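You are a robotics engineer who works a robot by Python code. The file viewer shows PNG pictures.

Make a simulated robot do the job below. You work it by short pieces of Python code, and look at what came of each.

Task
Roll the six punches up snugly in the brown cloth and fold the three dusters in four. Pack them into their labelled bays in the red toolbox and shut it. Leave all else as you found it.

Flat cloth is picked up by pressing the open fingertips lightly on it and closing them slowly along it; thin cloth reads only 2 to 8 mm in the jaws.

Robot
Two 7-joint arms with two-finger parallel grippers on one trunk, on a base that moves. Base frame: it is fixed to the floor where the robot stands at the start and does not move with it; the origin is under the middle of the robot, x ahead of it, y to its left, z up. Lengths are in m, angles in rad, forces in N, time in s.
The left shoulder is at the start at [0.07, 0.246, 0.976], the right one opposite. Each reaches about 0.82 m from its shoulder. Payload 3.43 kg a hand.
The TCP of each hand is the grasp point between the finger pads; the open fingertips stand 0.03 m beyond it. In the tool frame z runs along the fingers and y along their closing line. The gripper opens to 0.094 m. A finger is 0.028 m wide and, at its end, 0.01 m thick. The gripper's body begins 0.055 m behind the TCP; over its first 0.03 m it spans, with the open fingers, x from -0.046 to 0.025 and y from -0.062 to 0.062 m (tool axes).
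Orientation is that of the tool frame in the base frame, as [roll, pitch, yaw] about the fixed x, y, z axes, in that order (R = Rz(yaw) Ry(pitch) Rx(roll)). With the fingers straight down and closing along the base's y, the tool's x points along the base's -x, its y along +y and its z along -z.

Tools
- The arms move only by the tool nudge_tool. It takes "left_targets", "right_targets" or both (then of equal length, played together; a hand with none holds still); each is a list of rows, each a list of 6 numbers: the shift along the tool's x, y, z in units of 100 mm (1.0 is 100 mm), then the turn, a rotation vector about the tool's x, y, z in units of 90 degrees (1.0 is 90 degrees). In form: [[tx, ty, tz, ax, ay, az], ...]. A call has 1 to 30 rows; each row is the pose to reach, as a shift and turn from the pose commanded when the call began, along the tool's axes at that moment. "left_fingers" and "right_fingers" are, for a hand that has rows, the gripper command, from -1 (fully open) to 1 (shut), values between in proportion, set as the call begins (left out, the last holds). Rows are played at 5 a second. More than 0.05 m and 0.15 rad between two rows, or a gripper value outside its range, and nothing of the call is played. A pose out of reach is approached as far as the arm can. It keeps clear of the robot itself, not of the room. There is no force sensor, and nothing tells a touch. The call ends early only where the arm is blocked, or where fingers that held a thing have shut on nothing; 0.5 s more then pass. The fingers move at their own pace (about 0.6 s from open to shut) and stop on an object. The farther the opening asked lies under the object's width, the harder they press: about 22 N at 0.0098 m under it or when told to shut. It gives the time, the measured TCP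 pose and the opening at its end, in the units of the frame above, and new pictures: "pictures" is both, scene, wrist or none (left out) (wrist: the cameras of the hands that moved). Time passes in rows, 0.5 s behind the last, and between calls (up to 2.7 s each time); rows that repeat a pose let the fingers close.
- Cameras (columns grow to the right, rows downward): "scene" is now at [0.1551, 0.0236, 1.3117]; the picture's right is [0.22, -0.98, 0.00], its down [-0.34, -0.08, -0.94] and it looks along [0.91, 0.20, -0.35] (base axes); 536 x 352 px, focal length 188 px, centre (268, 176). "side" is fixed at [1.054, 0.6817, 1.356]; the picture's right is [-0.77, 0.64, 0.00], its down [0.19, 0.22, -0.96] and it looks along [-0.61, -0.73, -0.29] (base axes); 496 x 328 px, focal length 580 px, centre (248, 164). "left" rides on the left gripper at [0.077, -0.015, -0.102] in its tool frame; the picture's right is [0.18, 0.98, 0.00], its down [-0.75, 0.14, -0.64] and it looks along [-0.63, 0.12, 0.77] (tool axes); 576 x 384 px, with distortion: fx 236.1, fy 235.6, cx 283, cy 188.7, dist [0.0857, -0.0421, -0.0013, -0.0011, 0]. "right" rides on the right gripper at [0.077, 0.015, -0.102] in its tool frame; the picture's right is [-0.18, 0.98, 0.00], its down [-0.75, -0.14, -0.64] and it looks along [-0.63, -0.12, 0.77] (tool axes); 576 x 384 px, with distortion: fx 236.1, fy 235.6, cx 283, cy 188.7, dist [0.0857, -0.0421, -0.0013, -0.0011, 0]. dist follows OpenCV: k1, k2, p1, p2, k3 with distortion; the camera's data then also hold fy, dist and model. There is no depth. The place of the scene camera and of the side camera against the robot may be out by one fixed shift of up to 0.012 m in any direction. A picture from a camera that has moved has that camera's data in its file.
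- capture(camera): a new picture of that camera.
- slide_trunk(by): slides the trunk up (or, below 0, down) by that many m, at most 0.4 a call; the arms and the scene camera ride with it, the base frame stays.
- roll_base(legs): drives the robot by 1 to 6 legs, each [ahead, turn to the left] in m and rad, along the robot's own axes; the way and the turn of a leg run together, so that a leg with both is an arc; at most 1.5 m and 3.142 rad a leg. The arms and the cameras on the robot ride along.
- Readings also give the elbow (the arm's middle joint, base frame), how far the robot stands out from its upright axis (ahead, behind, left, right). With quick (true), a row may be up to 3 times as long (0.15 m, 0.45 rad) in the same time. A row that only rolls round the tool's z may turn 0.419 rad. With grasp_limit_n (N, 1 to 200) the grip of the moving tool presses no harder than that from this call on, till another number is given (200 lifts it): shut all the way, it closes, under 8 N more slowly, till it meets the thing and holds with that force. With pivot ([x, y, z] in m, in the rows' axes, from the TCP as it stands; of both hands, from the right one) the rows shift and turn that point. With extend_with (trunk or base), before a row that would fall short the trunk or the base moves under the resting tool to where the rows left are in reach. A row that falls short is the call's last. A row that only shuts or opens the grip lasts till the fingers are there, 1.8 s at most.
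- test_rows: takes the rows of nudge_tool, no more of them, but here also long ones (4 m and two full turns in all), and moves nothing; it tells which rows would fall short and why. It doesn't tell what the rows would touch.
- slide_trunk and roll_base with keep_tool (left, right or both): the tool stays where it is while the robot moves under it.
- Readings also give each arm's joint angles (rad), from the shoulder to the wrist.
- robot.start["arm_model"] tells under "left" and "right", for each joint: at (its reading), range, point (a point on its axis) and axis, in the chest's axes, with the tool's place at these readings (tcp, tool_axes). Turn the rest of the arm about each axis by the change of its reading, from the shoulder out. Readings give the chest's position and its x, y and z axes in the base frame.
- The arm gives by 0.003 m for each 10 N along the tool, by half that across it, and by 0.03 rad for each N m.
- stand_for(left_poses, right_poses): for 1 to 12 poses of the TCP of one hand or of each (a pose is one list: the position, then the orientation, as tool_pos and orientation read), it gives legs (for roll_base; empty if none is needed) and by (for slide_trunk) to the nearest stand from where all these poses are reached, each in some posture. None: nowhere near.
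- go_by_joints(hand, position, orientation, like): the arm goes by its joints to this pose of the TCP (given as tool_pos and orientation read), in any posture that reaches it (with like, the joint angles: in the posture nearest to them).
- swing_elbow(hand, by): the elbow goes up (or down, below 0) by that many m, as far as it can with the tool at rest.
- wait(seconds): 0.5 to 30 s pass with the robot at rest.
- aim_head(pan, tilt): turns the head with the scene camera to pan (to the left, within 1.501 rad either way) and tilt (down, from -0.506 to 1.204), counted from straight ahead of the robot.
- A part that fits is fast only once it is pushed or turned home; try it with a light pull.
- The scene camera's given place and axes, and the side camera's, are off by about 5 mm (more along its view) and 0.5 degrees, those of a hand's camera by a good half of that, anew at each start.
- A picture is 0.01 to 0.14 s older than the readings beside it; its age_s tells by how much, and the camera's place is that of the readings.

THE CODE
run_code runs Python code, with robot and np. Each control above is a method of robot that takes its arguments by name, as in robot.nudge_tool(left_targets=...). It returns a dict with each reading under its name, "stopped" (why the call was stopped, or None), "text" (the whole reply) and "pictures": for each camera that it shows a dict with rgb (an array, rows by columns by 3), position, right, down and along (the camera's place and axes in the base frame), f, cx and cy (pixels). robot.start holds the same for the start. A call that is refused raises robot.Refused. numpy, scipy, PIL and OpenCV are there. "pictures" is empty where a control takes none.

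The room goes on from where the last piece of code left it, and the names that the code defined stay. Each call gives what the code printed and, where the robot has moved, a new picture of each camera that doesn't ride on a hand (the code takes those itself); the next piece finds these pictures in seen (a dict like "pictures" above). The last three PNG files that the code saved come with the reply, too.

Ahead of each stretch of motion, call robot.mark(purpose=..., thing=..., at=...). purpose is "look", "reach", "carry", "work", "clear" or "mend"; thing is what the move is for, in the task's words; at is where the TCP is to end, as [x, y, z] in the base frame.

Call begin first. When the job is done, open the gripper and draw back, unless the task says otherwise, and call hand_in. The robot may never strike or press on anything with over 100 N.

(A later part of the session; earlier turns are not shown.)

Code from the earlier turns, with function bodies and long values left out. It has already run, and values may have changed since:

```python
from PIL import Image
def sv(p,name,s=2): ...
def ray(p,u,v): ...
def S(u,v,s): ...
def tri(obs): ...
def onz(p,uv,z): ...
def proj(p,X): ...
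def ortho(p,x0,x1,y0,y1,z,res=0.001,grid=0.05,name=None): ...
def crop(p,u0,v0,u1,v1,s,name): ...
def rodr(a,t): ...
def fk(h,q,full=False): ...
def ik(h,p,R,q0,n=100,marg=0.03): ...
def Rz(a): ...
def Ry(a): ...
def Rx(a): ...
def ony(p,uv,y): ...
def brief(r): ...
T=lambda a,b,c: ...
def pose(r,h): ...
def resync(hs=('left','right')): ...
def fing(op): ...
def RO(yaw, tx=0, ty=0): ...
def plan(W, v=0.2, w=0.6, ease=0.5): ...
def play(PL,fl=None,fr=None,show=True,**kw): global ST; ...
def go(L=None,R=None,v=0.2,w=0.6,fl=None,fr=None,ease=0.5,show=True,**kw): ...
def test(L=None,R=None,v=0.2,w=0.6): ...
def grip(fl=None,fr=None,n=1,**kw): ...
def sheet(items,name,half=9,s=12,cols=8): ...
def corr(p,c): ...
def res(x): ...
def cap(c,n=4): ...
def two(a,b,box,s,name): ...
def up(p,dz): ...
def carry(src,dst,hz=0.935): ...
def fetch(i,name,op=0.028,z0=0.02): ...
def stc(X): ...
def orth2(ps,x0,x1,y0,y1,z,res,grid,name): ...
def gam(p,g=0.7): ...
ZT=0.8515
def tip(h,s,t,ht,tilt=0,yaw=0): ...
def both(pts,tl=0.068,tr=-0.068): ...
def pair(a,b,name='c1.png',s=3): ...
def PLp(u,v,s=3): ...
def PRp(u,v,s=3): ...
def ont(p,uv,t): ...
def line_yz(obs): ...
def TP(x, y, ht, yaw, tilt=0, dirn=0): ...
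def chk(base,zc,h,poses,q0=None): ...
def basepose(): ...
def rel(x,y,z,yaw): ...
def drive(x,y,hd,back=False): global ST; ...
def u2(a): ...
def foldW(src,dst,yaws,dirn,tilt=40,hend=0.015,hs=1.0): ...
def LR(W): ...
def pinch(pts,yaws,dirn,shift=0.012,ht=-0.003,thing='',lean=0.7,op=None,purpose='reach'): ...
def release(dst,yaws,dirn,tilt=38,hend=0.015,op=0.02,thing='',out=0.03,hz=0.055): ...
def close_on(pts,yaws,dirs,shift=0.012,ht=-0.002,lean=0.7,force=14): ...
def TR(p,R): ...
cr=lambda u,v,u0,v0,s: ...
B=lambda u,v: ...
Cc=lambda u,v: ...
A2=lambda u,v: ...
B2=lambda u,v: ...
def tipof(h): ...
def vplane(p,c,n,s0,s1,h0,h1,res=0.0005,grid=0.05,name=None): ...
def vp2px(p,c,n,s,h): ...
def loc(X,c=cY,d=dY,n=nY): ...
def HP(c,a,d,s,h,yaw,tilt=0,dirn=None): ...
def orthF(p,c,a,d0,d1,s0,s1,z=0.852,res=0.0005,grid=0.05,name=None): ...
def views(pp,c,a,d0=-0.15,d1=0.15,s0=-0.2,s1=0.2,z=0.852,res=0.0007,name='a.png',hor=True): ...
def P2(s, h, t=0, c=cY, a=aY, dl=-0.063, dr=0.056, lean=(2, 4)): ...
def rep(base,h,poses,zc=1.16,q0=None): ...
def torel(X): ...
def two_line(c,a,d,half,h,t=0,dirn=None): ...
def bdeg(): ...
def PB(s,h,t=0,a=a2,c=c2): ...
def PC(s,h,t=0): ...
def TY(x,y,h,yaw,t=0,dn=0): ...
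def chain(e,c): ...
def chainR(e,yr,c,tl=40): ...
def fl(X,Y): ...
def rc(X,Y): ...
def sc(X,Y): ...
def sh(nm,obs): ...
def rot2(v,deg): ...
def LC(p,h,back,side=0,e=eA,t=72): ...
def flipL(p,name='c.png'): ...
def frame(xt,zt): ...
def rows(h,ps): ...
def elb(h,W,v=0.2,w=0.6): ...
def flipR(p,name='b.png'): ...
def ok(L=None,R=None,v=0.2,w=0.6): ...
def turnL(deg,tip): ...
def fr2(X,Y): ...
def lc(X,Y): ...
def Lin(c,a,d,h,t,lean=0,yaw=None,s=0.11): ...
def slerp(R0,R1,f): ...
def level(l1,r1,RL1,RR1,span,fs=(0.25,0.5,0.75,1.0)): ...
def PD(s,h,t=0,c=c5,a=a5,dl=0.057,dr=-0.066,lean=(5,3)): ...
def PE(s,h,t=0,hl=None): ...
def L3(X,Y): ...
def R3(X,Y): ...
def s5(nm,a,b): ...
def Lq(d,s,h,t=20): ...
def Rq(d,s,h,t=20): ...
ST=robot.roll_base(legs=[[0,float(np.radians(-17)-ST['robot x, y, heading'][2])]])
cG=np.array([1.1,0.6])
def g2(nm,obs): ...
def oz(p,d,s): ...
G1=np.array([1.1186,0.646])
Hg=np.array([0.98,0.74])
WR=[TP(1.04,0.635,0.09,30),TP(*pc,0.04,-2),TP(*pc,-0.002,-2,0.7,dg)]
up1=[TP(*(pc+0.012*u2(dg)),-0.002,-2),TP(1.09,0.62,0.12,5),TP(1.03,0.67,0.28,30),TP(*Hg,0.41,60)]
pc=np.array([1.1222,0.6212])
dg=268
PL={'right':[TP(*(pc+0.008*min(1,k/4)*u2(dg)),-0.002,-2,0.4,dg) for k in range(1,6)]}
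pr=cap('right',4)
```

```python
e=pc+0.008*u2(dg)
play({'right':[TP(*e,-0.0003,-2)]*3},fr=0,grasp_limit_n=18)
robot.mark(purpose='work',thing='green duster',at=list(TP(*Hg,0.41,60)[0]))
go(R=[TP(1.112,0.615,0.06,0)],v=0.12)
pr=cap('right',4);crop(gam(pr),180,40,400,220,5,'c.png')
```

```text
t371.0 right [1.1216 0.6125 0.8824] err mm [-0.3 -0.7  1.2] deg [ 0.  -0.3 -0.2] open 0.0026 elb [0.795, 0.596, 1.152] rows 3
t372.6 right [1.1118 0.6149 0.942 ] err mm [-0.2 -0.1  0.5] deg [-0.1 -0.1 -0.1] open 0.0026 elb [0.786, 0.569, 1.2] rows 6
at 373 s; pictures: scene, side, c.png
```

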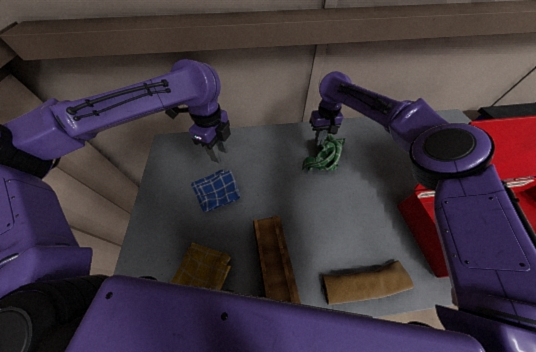

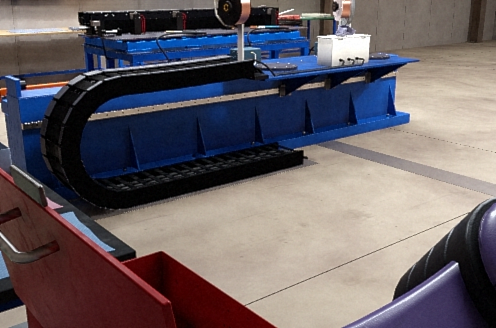

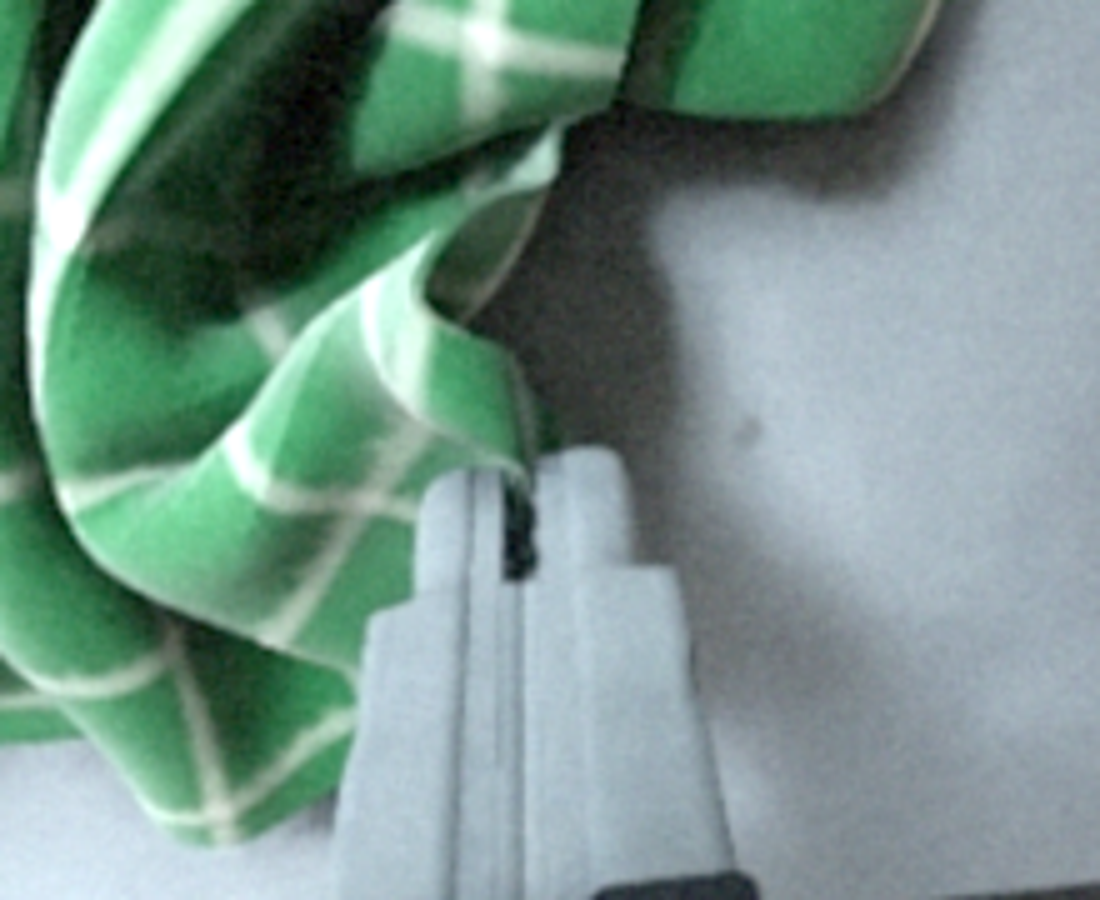

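```python
Hg=np.array([0.985,0.745]);eG=73
WR=[TP(1.085,0.625,0.17,10),TP(1.035,0.68,0.31,40),TP(*Hg,0.41,eG)]
WL=[TP(1.02,0.95,0.175,-118,18,eG),TP(1.025,0.91,0.195,-112,50,eG),TP(*(Hg+0.135*u2(eG)),0.21,eG-180,78,eG)]
ok(L=WL,R=WR);eL=elb('left',WL);print(eL.max(0).round(2),elb('right',WR)[-1].round(2));assert eL[:,1].max()<1.40
go(L=WL,R=WR,v=0.16,fl=0.03)
for k in range(3):ps=cap('scene',6)
pr=cap('right',4); pl=cap('left',4)
Image.fromarray(gam(pl)['rgb'][::-1,::-1]).resize((1152,768),Image.BICUBIC).save('b.png');crop(gam(pr),200,40,370,200,6,'c.png');crop(gam(ps),220,40,350,200,6,'a.png')
```

```text
[0.9  1.33 1.2 ] [0.71 0.59 1.36]
t376.3 left [1.033  0.9019 1.0675] err mm [-0.  -0.3 -0.2] deg [0.2 0.  0.1] open 0.0294 elb [0.862, 1.329, 1.119] rows 16
t376.3 right [0.9846 0.7445 1.2913] err mm [-0.4 -0.5 -0.2] deg [ 0.1  0.2 -0.1] open 0.0026 elb [0.713, 0.589, 1.36] rows 16
at 378 s; pictures: scene, side, b.png, c.png, a.png
```

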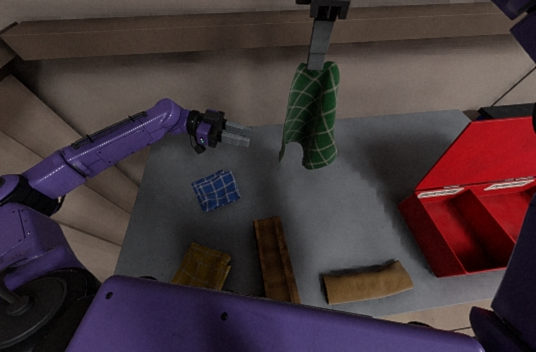

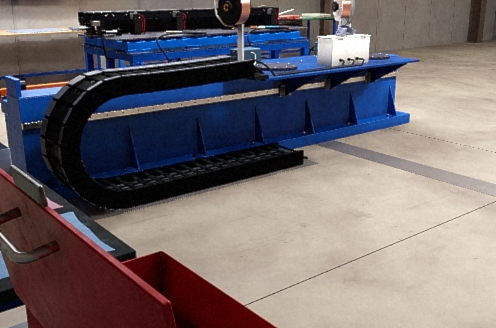

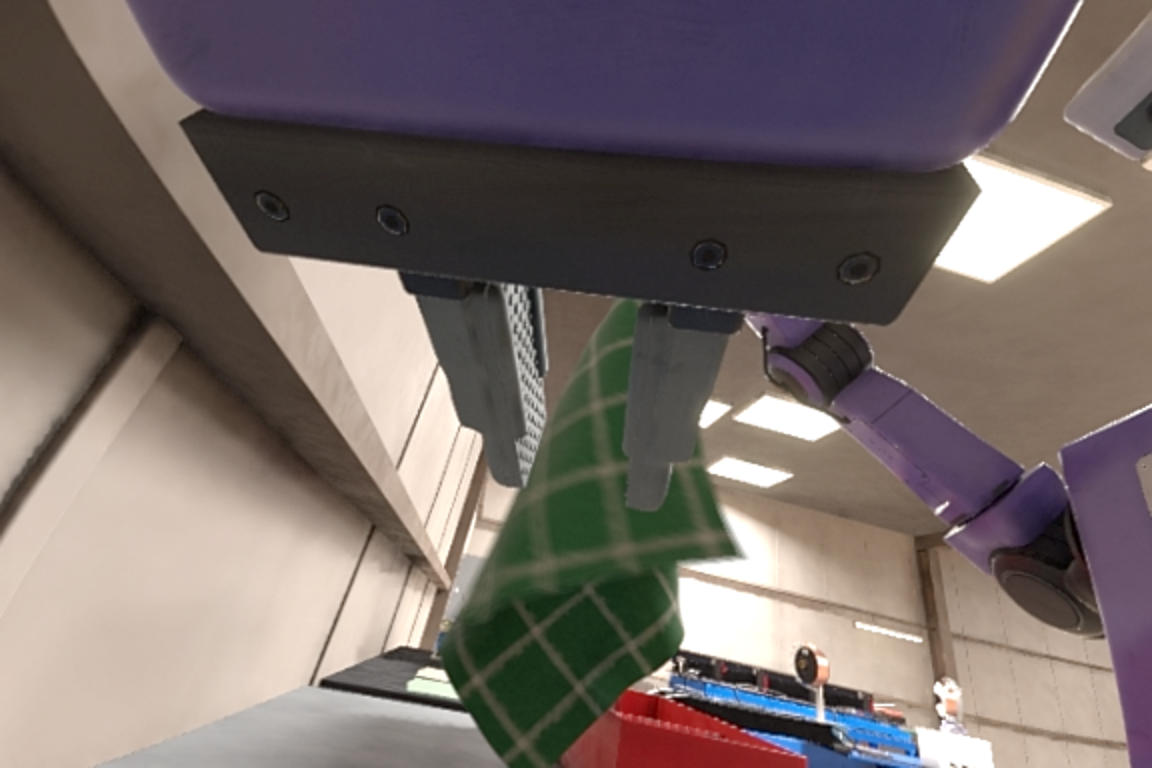

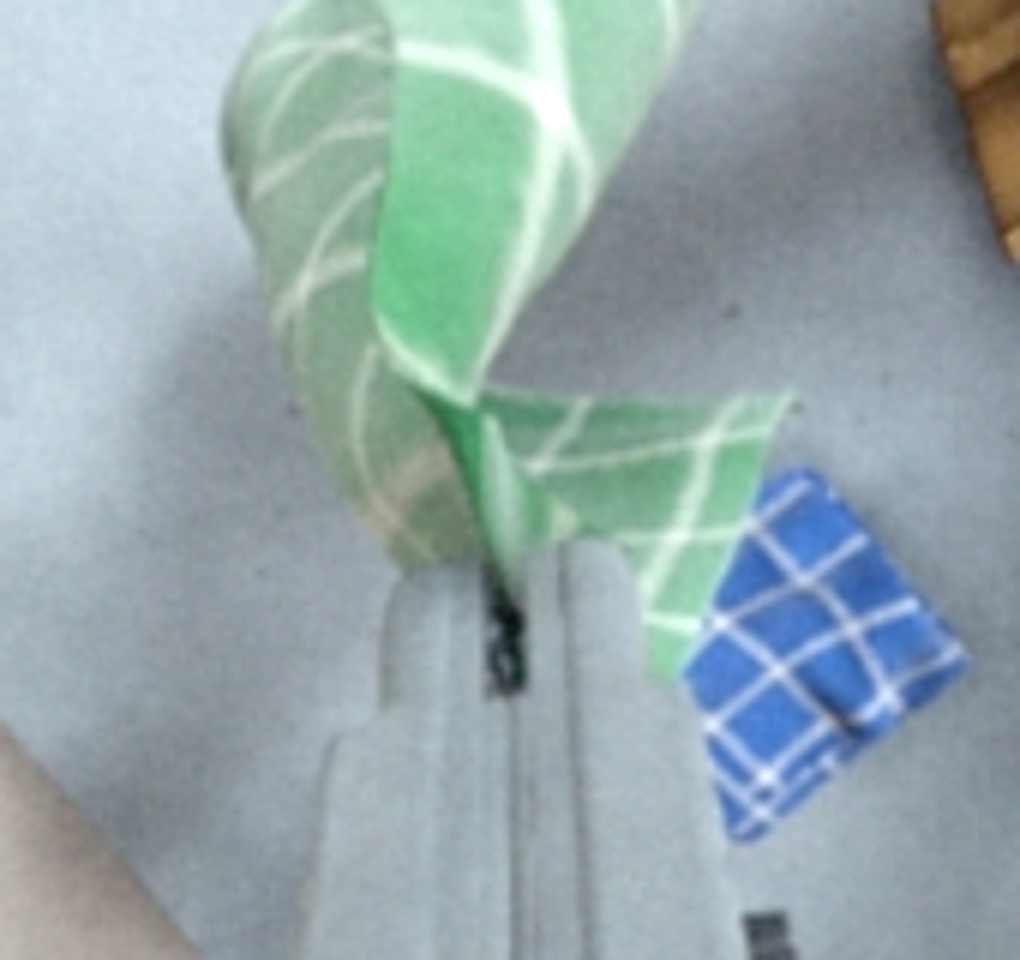

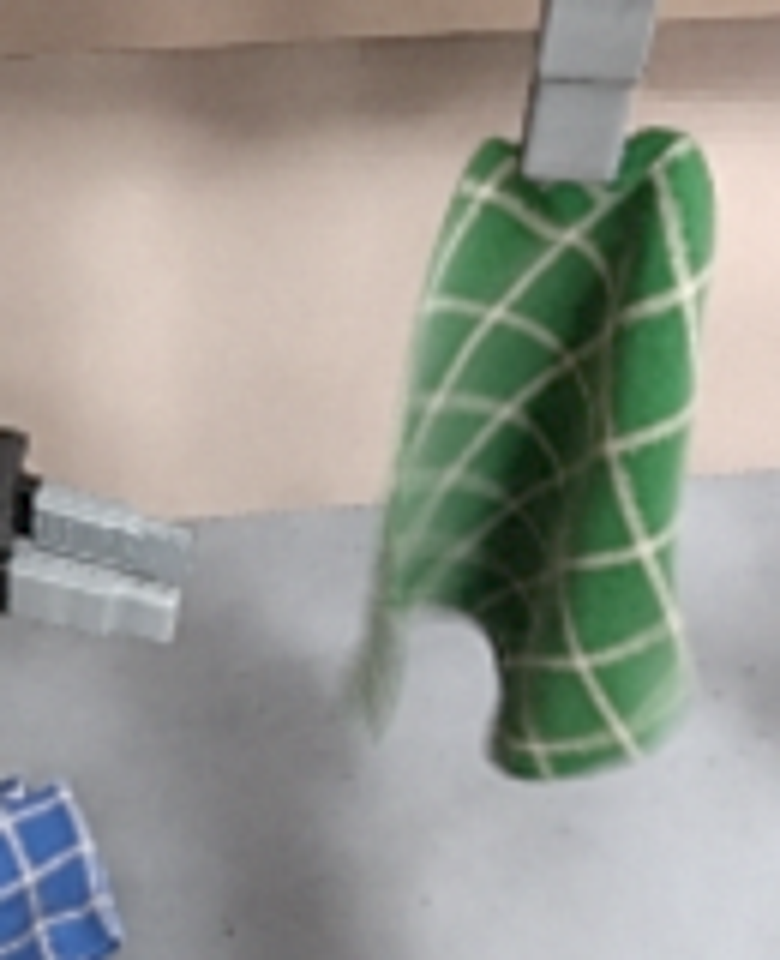

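```python
for k in range(3):ps=cap('scene',6)
pr=cap('right',3); pl=cap('left',3)
Image.fromarray(gam(pl)['rgb'][::-1,::-1]).resize((1152,768),Image.BICUBIC).save('b.png');crop(gam(pr),200,40,370,200,6,'c.png');crop(gam(ps),220,40,350,200,6,'a.png')
```

```text
at 379 s; pictures: b.png, c.png, a.png
```

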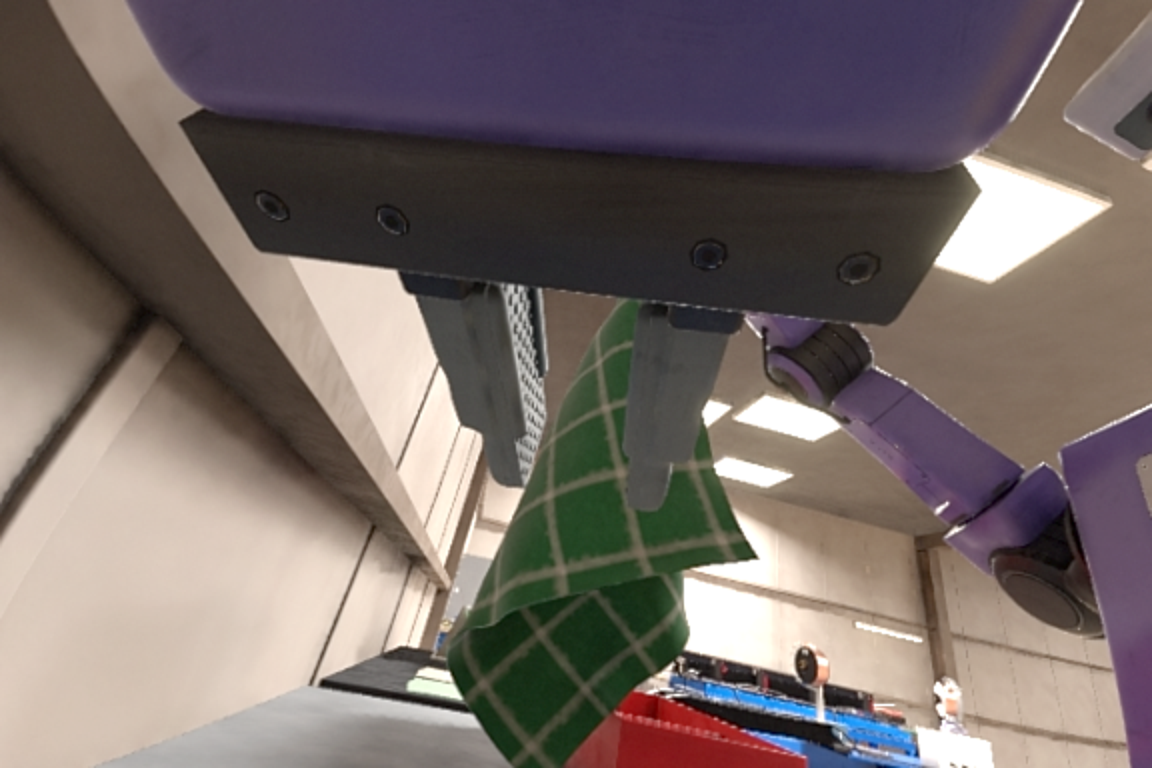

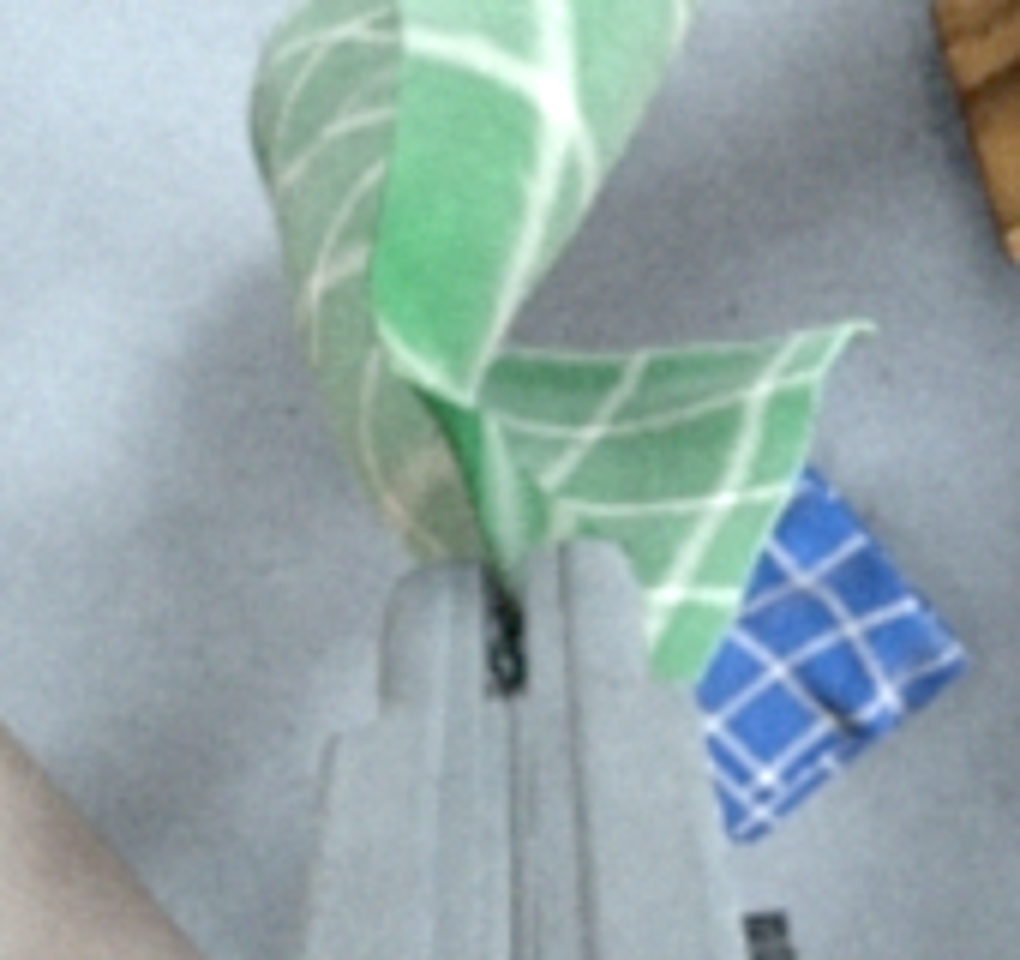

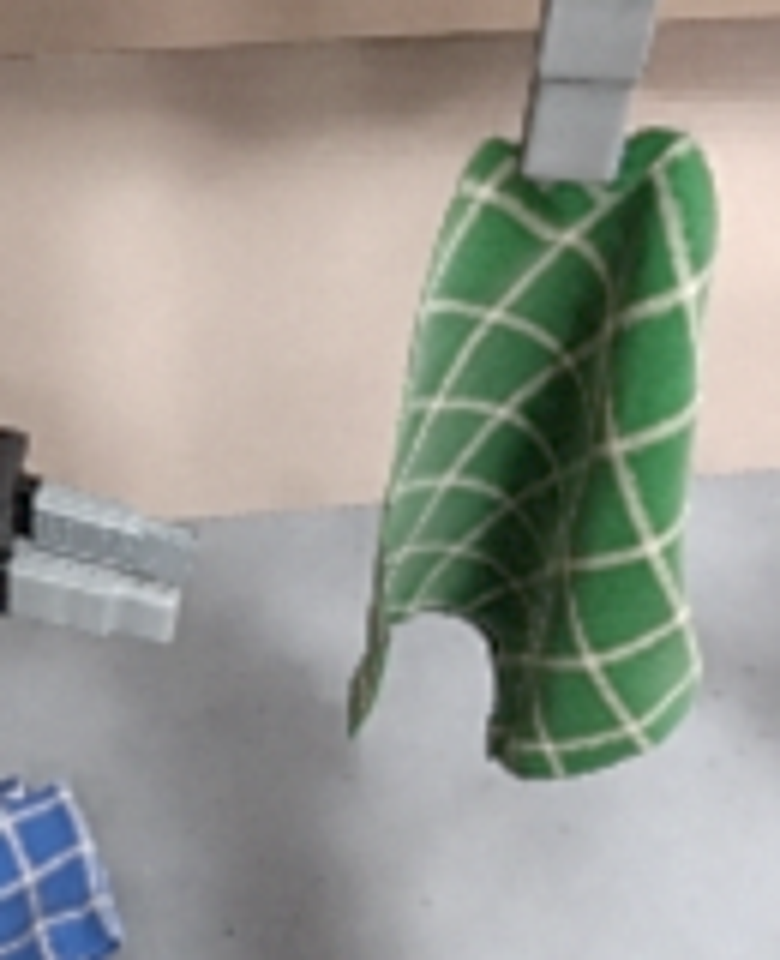

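```python
def sc2(X,Y):return (220+X/6-0.42,40+Y/6-0.42)
D=sh('D',[(pl,fr2(757,557)),(pr,lc(877,327)),(ps,sc2(352,742))])
x1=sh('cross1',[(pl,fr2(722,540)),(pr,lc(795,343))])
x2=sh('cross2',[(pl,fr2(637,553)),(pr,lc(640,357))])
ax=tipof('right')[:2];Dn=ax+rot2(D[:2]-ax,-78);print(Dn,np.degrees(np.arctan2(*(x1-x2)[1::-1])))
WR=[TP(*Hg,0.41,eG-78)]
WL=[TP(*(Dn+0.05*u2(85)),D[2]-ZT+0.035,85-180,78,85)]
ok(L=WL,R=WR);eL=elb('left',WL);print(eL.max(0).round(2));assert eL[:,1].max()<1.40
robot.mark(purpose='reach',thing='green duster',at=list(WL[-1][0]))
go(L=WL,R=WR,w=0.55,ease=0.8)
for k in range(5):ps=cap('scene',6)
pr=cap('right',3); pl=cap('left',3)
flipL(pl,'b.png');crop(gam(pr),200,40,370,200,6,'c.png');crop(gam(ps),220,40,350,200,6,'a.png')
```

```text
D [0.9242 0.8122] h 0.2089 [0.0011, 0.0004, 0.0013]
cross1 [0.9407 0.8053] h 0.2143 [0.0019, 0.0019]
cross2 [0.9754 0.795 ] h 0.2017 [0.0002, 0.0002]
[1.03809049 0.81844304] 163.46753316601433
[0.86 1.34 1.13]
t383.1 left [1.0452 0.8968 1.1016] err mm [ 0.2 -0.7 -0. ] deg [ 0.1 -0.2  0.1] open 0.0294 elb [0.85, 1.343, 1.131] rows 17
t383.1 right [0.9849 0.745  1.2913] err mm [-0.1  0.  -0.2] deg [-0.   0.   0.2] open 0.0026 elb [0.684, 0.623, 1.394] rows 17
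at 384 s; pictures: scene, side, b.png, c.png, a.png
```

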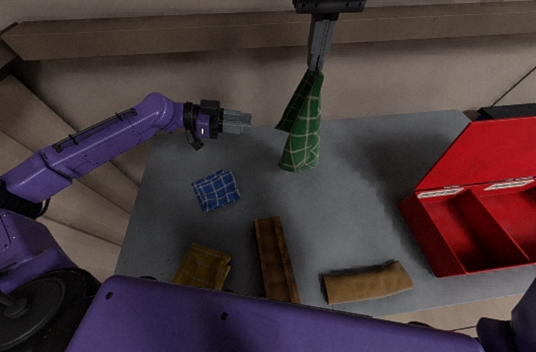

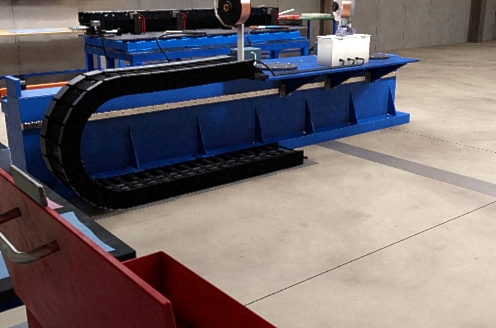

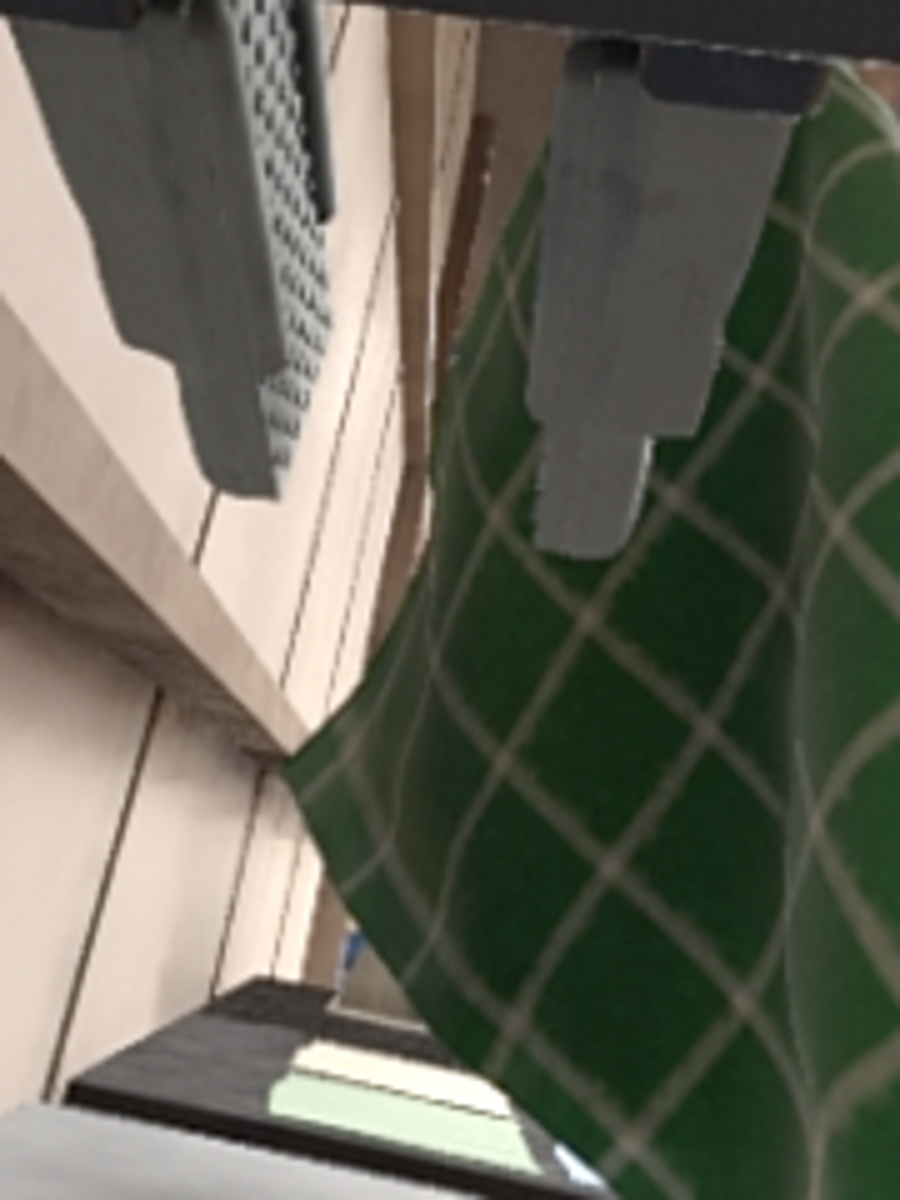

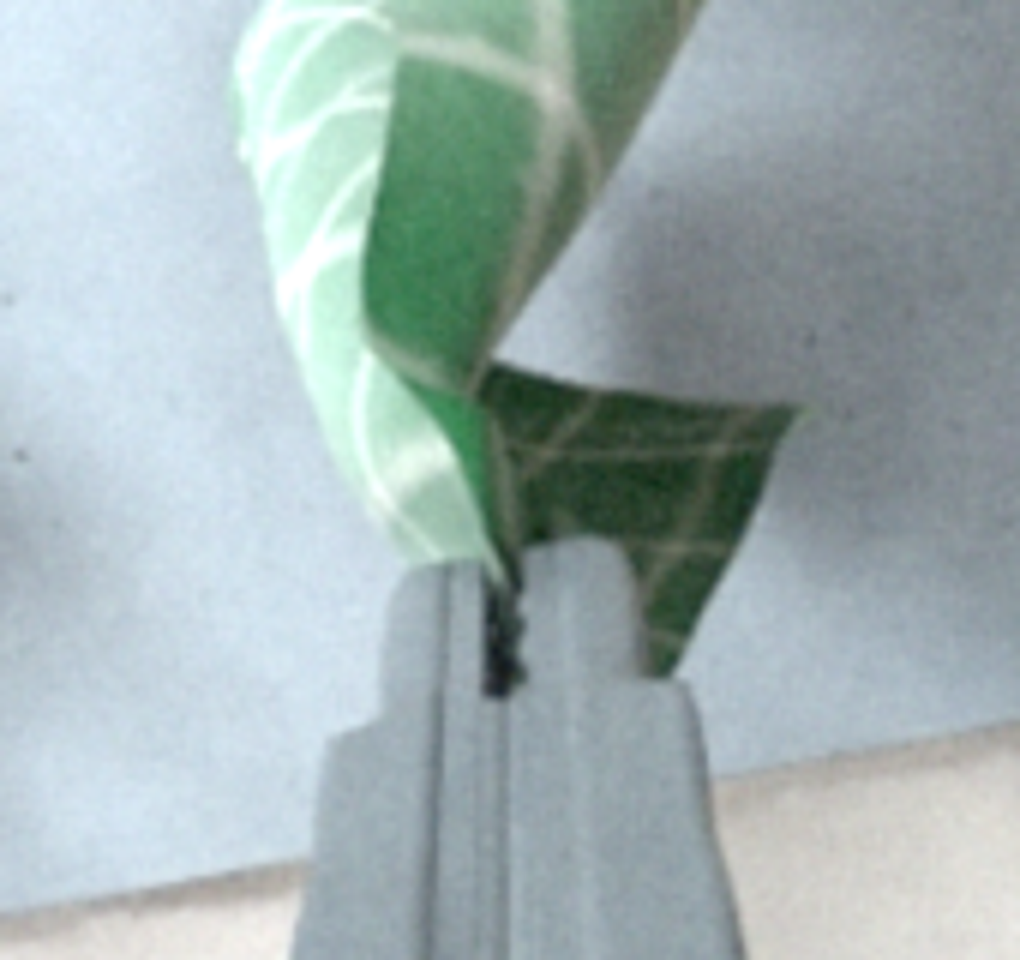

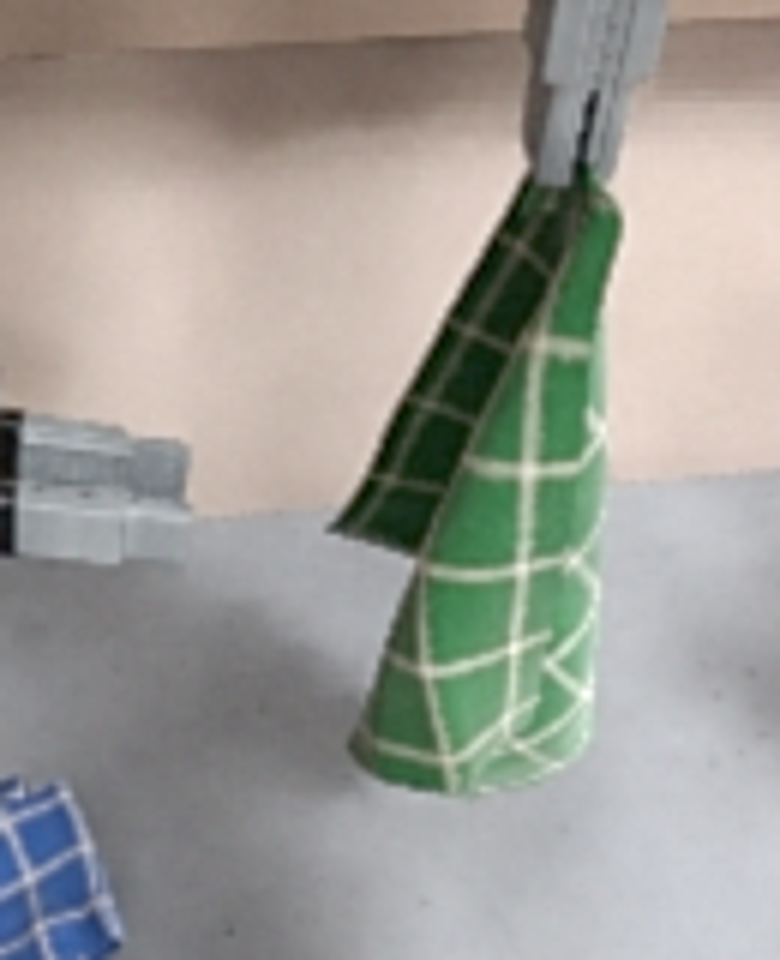

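```python
D=sh('D',[(pl,fl(285,767)),(pr,lc(805,410)),(ps,sc2(328,530))])
x1=sh('cross1',[(pl,fl(348,760)),(ps,sc2(358,522))])
e2=sh('e2',[(pl,fl(425,560)),(ps,sc2(367,476))])
x2=sh('cross2',[(pl,fl(430,640)),(ps,sc2(387,480))])
e3=sh('e3',[(pl,fl(437,400)),(ps,sc2(403,398))])
def gcorner():
    p=cap('scene',1);im=p['rgb'][100:140,262:300].astype(int);m=(im[...,1]-im[...,0]>8)&(im.sum(2)<200)
    ys,xs=np.nonzero(m);return xs.min()+262
print([int(gcorner()) for k in range(30)])
ps=cap('scene',6);pr=cap('right',3); pl=cap('left',3)
flipL(pl,'b.png');crop(gam(pr),200,40,370,200,6,'c.png');crop(gam(ps),220,40,350,200,6,'a.png')
```

```text
D [1.0545 0.7992] h 0.2069 [0.0023, 0.0016, 0.0008]
cross1 [1.048  0.7858] h 0.2130 [0.0014, 0.0014]
e2 [1.04   0.7853] h 0.2483 [0.0001, 0.0001]
cross2 [1.0394 0.7747] h 0.2395 [0.0047, 0.0047]
e3 [1.0433 0.7713] h 0.2853 [0.0002, 0.0002]
[291, 286, 284, 289, 290, 290, 288, 285, 283, 290, 288, 290, 289, 286, 290, 284, 287, 283, 283, 282, 290, 286, 283, 286, 290, 286, 283, 285, 287, 283]
at 384 s; pictures: b.png, c.png, a.png
```

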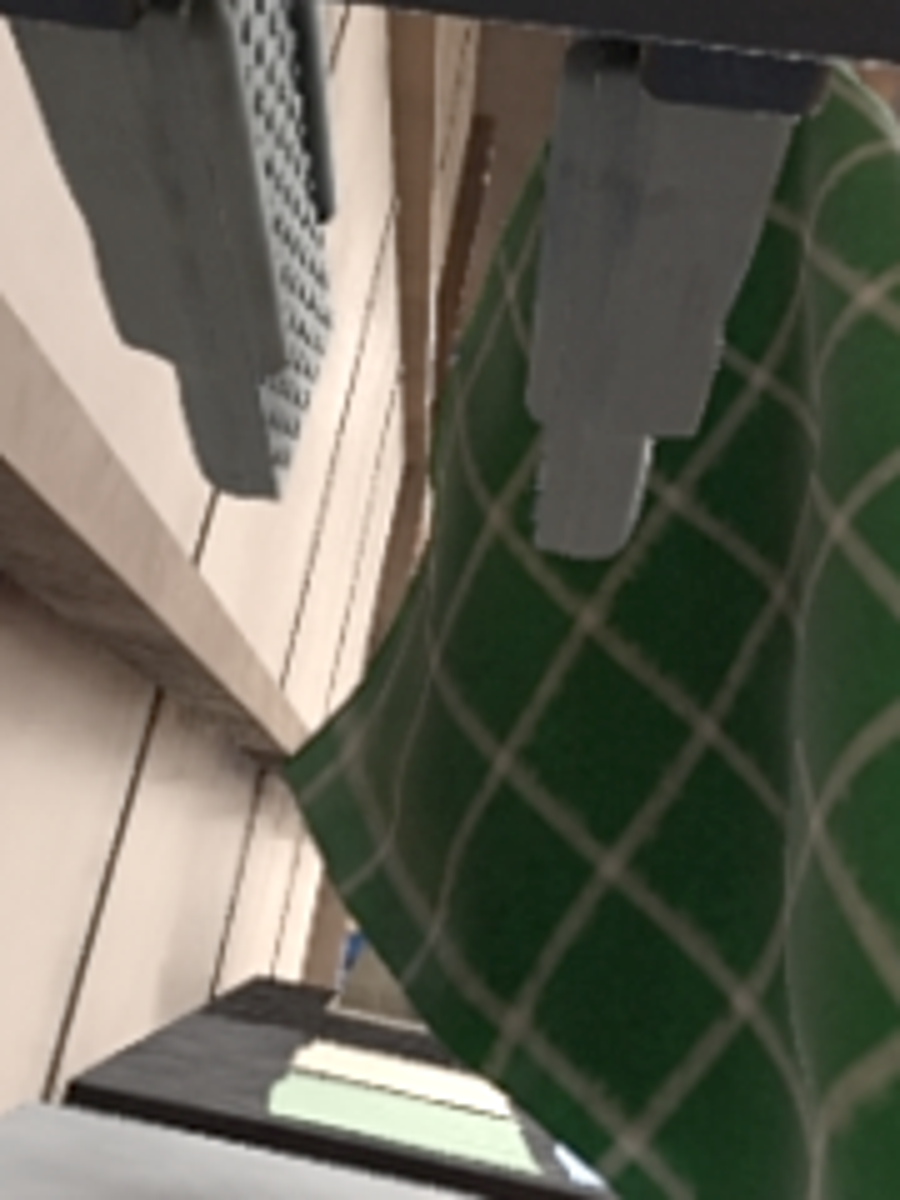

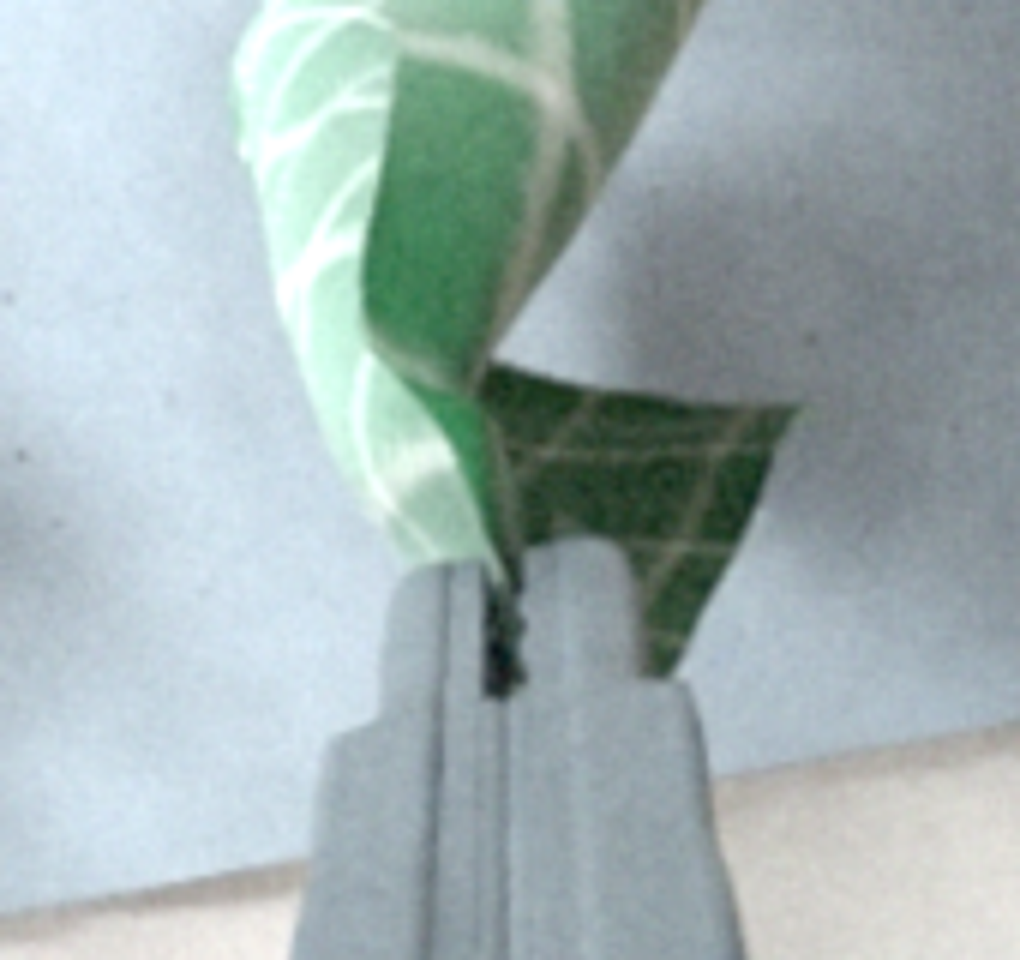

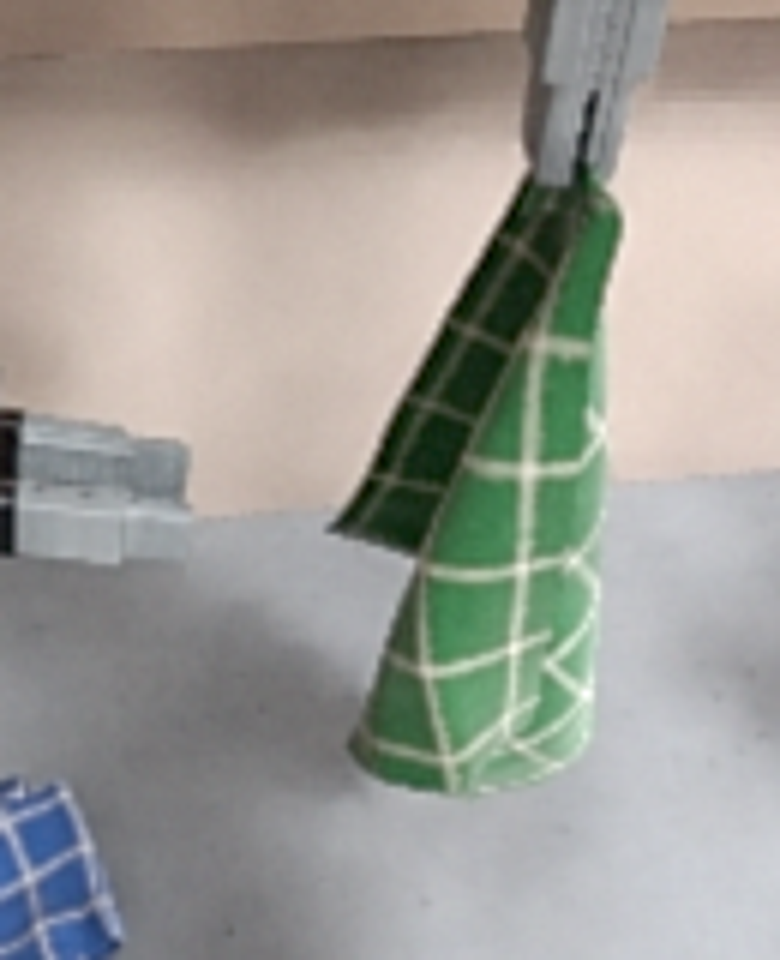

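```python
up_=np.array([-0.009,-0.017,0.048]);hp=np.array([1.045,0.790,ZT+0.234])
Rg=frame(-up_,np.r_[u2(-100)*0.94,-0.33]);print(Rg[:,2])
WL=[TR(hp-0.02*Rg[:,2],Rg),TR(hp+0.021*Rg[:,2],Rg)]
ok(L=WL)
robot.mark(purpose='reach',thing='green duster',at=list(WL[-1][0]))
go(L=WL,v=[0.12,0.07],fl=0.036)
pl=cap('left',2);flipL(pl,'b.png');ps=cap('scene',4);crop(gam(ps),220,40,350,200,6,'a.png');pr=cap('right',2);crop(gam(pr),240,40,410,200,6,'c.png')
```

```text
[-0.16384486 -0.92921038 -0.3312445 ]
t386.3 left [1.0463 0.7977 1.0886] err mm [-0.2 -0.7  0.1] deg [-0.  -0.  -0.1] open 0.0355 elb [0.911, 1.265, 1.133] rows 9
at 386 s; pictures: scene, side, b.png, a.png, c.png
```

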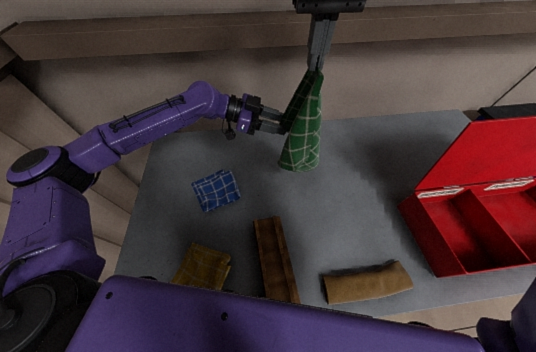

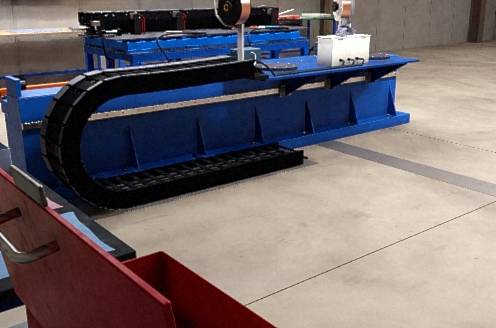

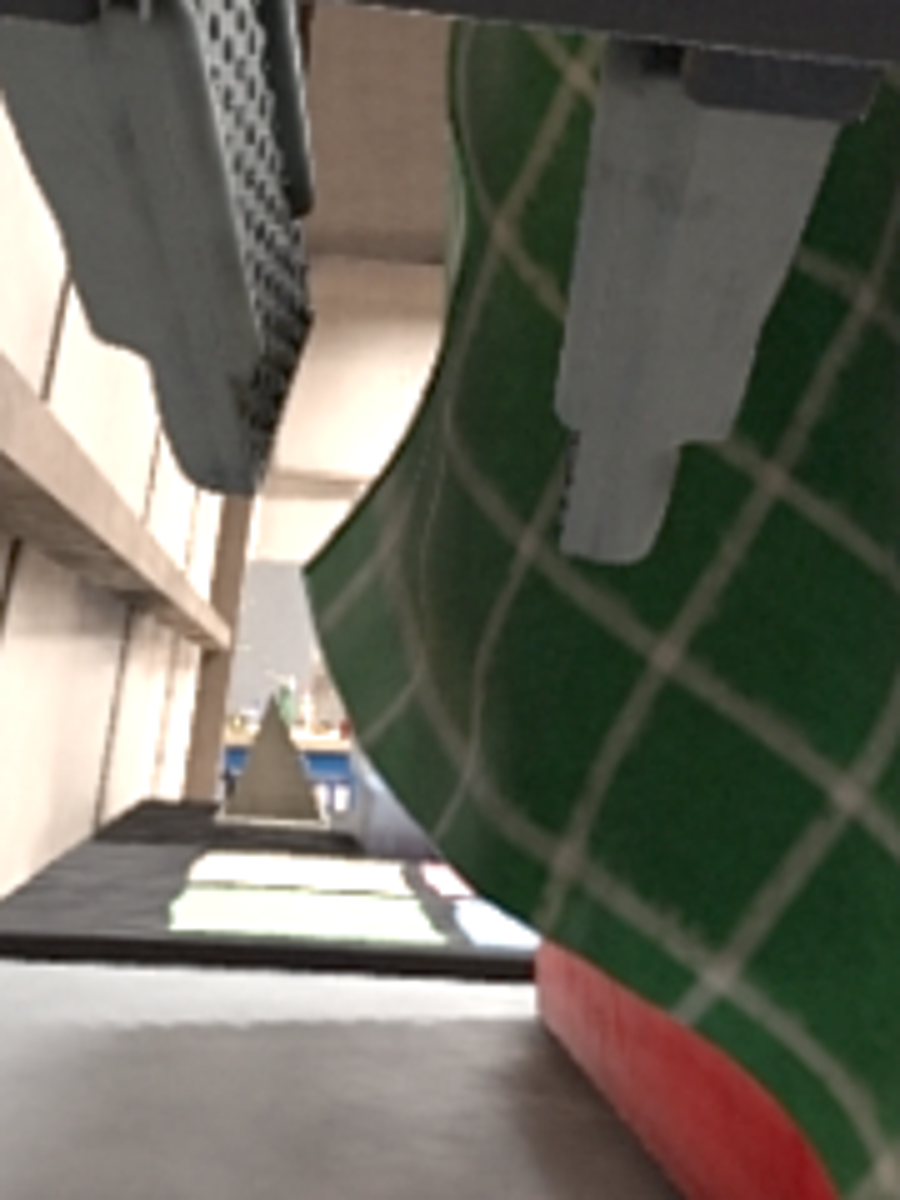

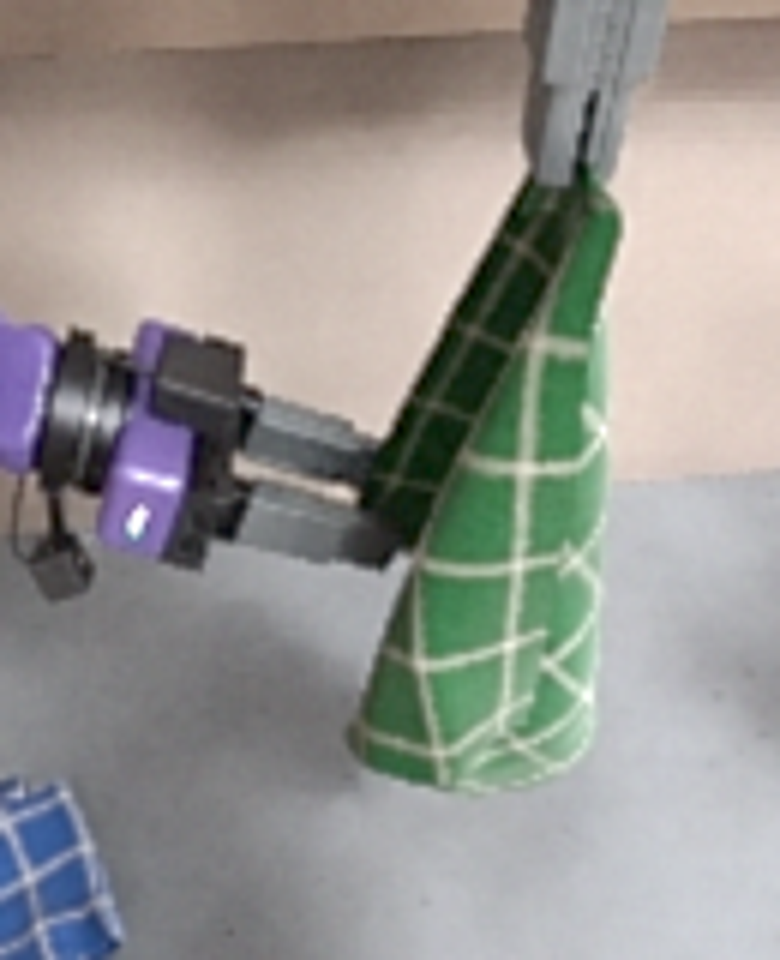

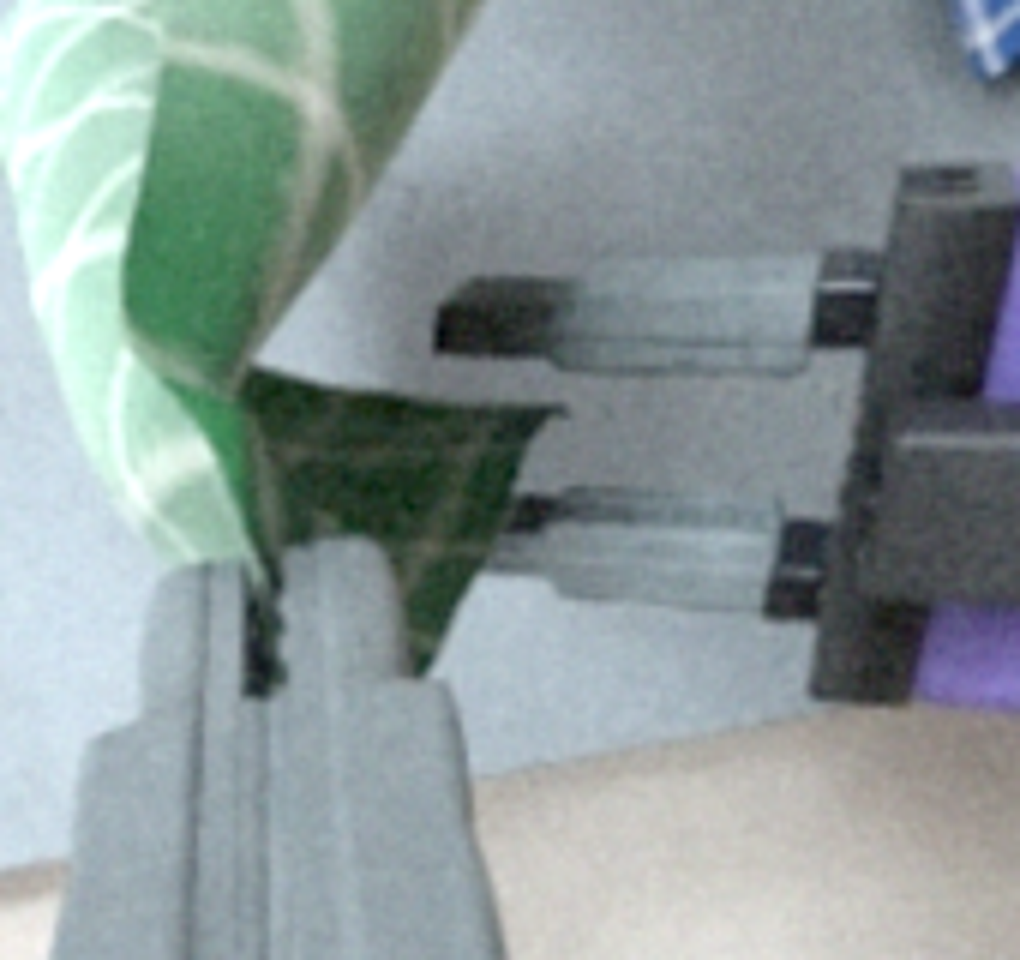

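```python
grip(fl=0,grasp_limit_n=14)
assert 0.0012<ST['left_opening']<0.004
c6=np.array([0.965,0.712]);a6=-22
l1=np.r_[c6+0.08*u2(a6)+0.102*u2(a6+90),ZT+0.285];r1=np.r_[c6+0.08*u2(a6)-0.102*u2(a6+90),ZT+0.285]
WL,WR=level(l1,r1,RO(a6-90),RO(a6+90),0.195)
ok(L=WL,R=WR);print(elb('right',WR).round(2).min(0),elb('left',WL).round(2).max(0))
robot.mark(purpose='work',thing='green duster',at=list(WL[-1][0]))
go(L=WL,R=WR,v=0.15,w=0.6)
for k in range(2):ps=cap('scene',6)
pr=cap('right',4); pl=cap('left',4)
vplane(gam(ps),c6+0.08*u2(a6),u2(a6+90),-0.2,0.2,-0.04,0.36,name='a.png');pair(pl,pr,'c.png')
```

```text
t388.3 left [1.0465 0.7981 1.0886] err mm [ 0.  -0.3  0.1] deg [ 0.   0.  -0.1] open 0.0019 elb [0.911, 1.265, 1.133] rows 1
[0.68 0.47 1.31] [0.93 1.26 1.3 ]
t391.7 left [1.0771 0.7758 1.1664] err mm [-0.3 -0.8 -0.1] deg [-0.  -0.1 -0.1] open 0.0019 elb [0.904, 1.058, 1.298] rows 14
t391.7 right [1.0011 0.5877 1.1663] err mm [ 0.1  0.2 -0.2] deg [-0.2 -0.3 -0.1] open 0.0026 elb [0.689, 0.474, 1.302] rows 14
at 393 s; pictures: scene, side, a.png, c.png
```

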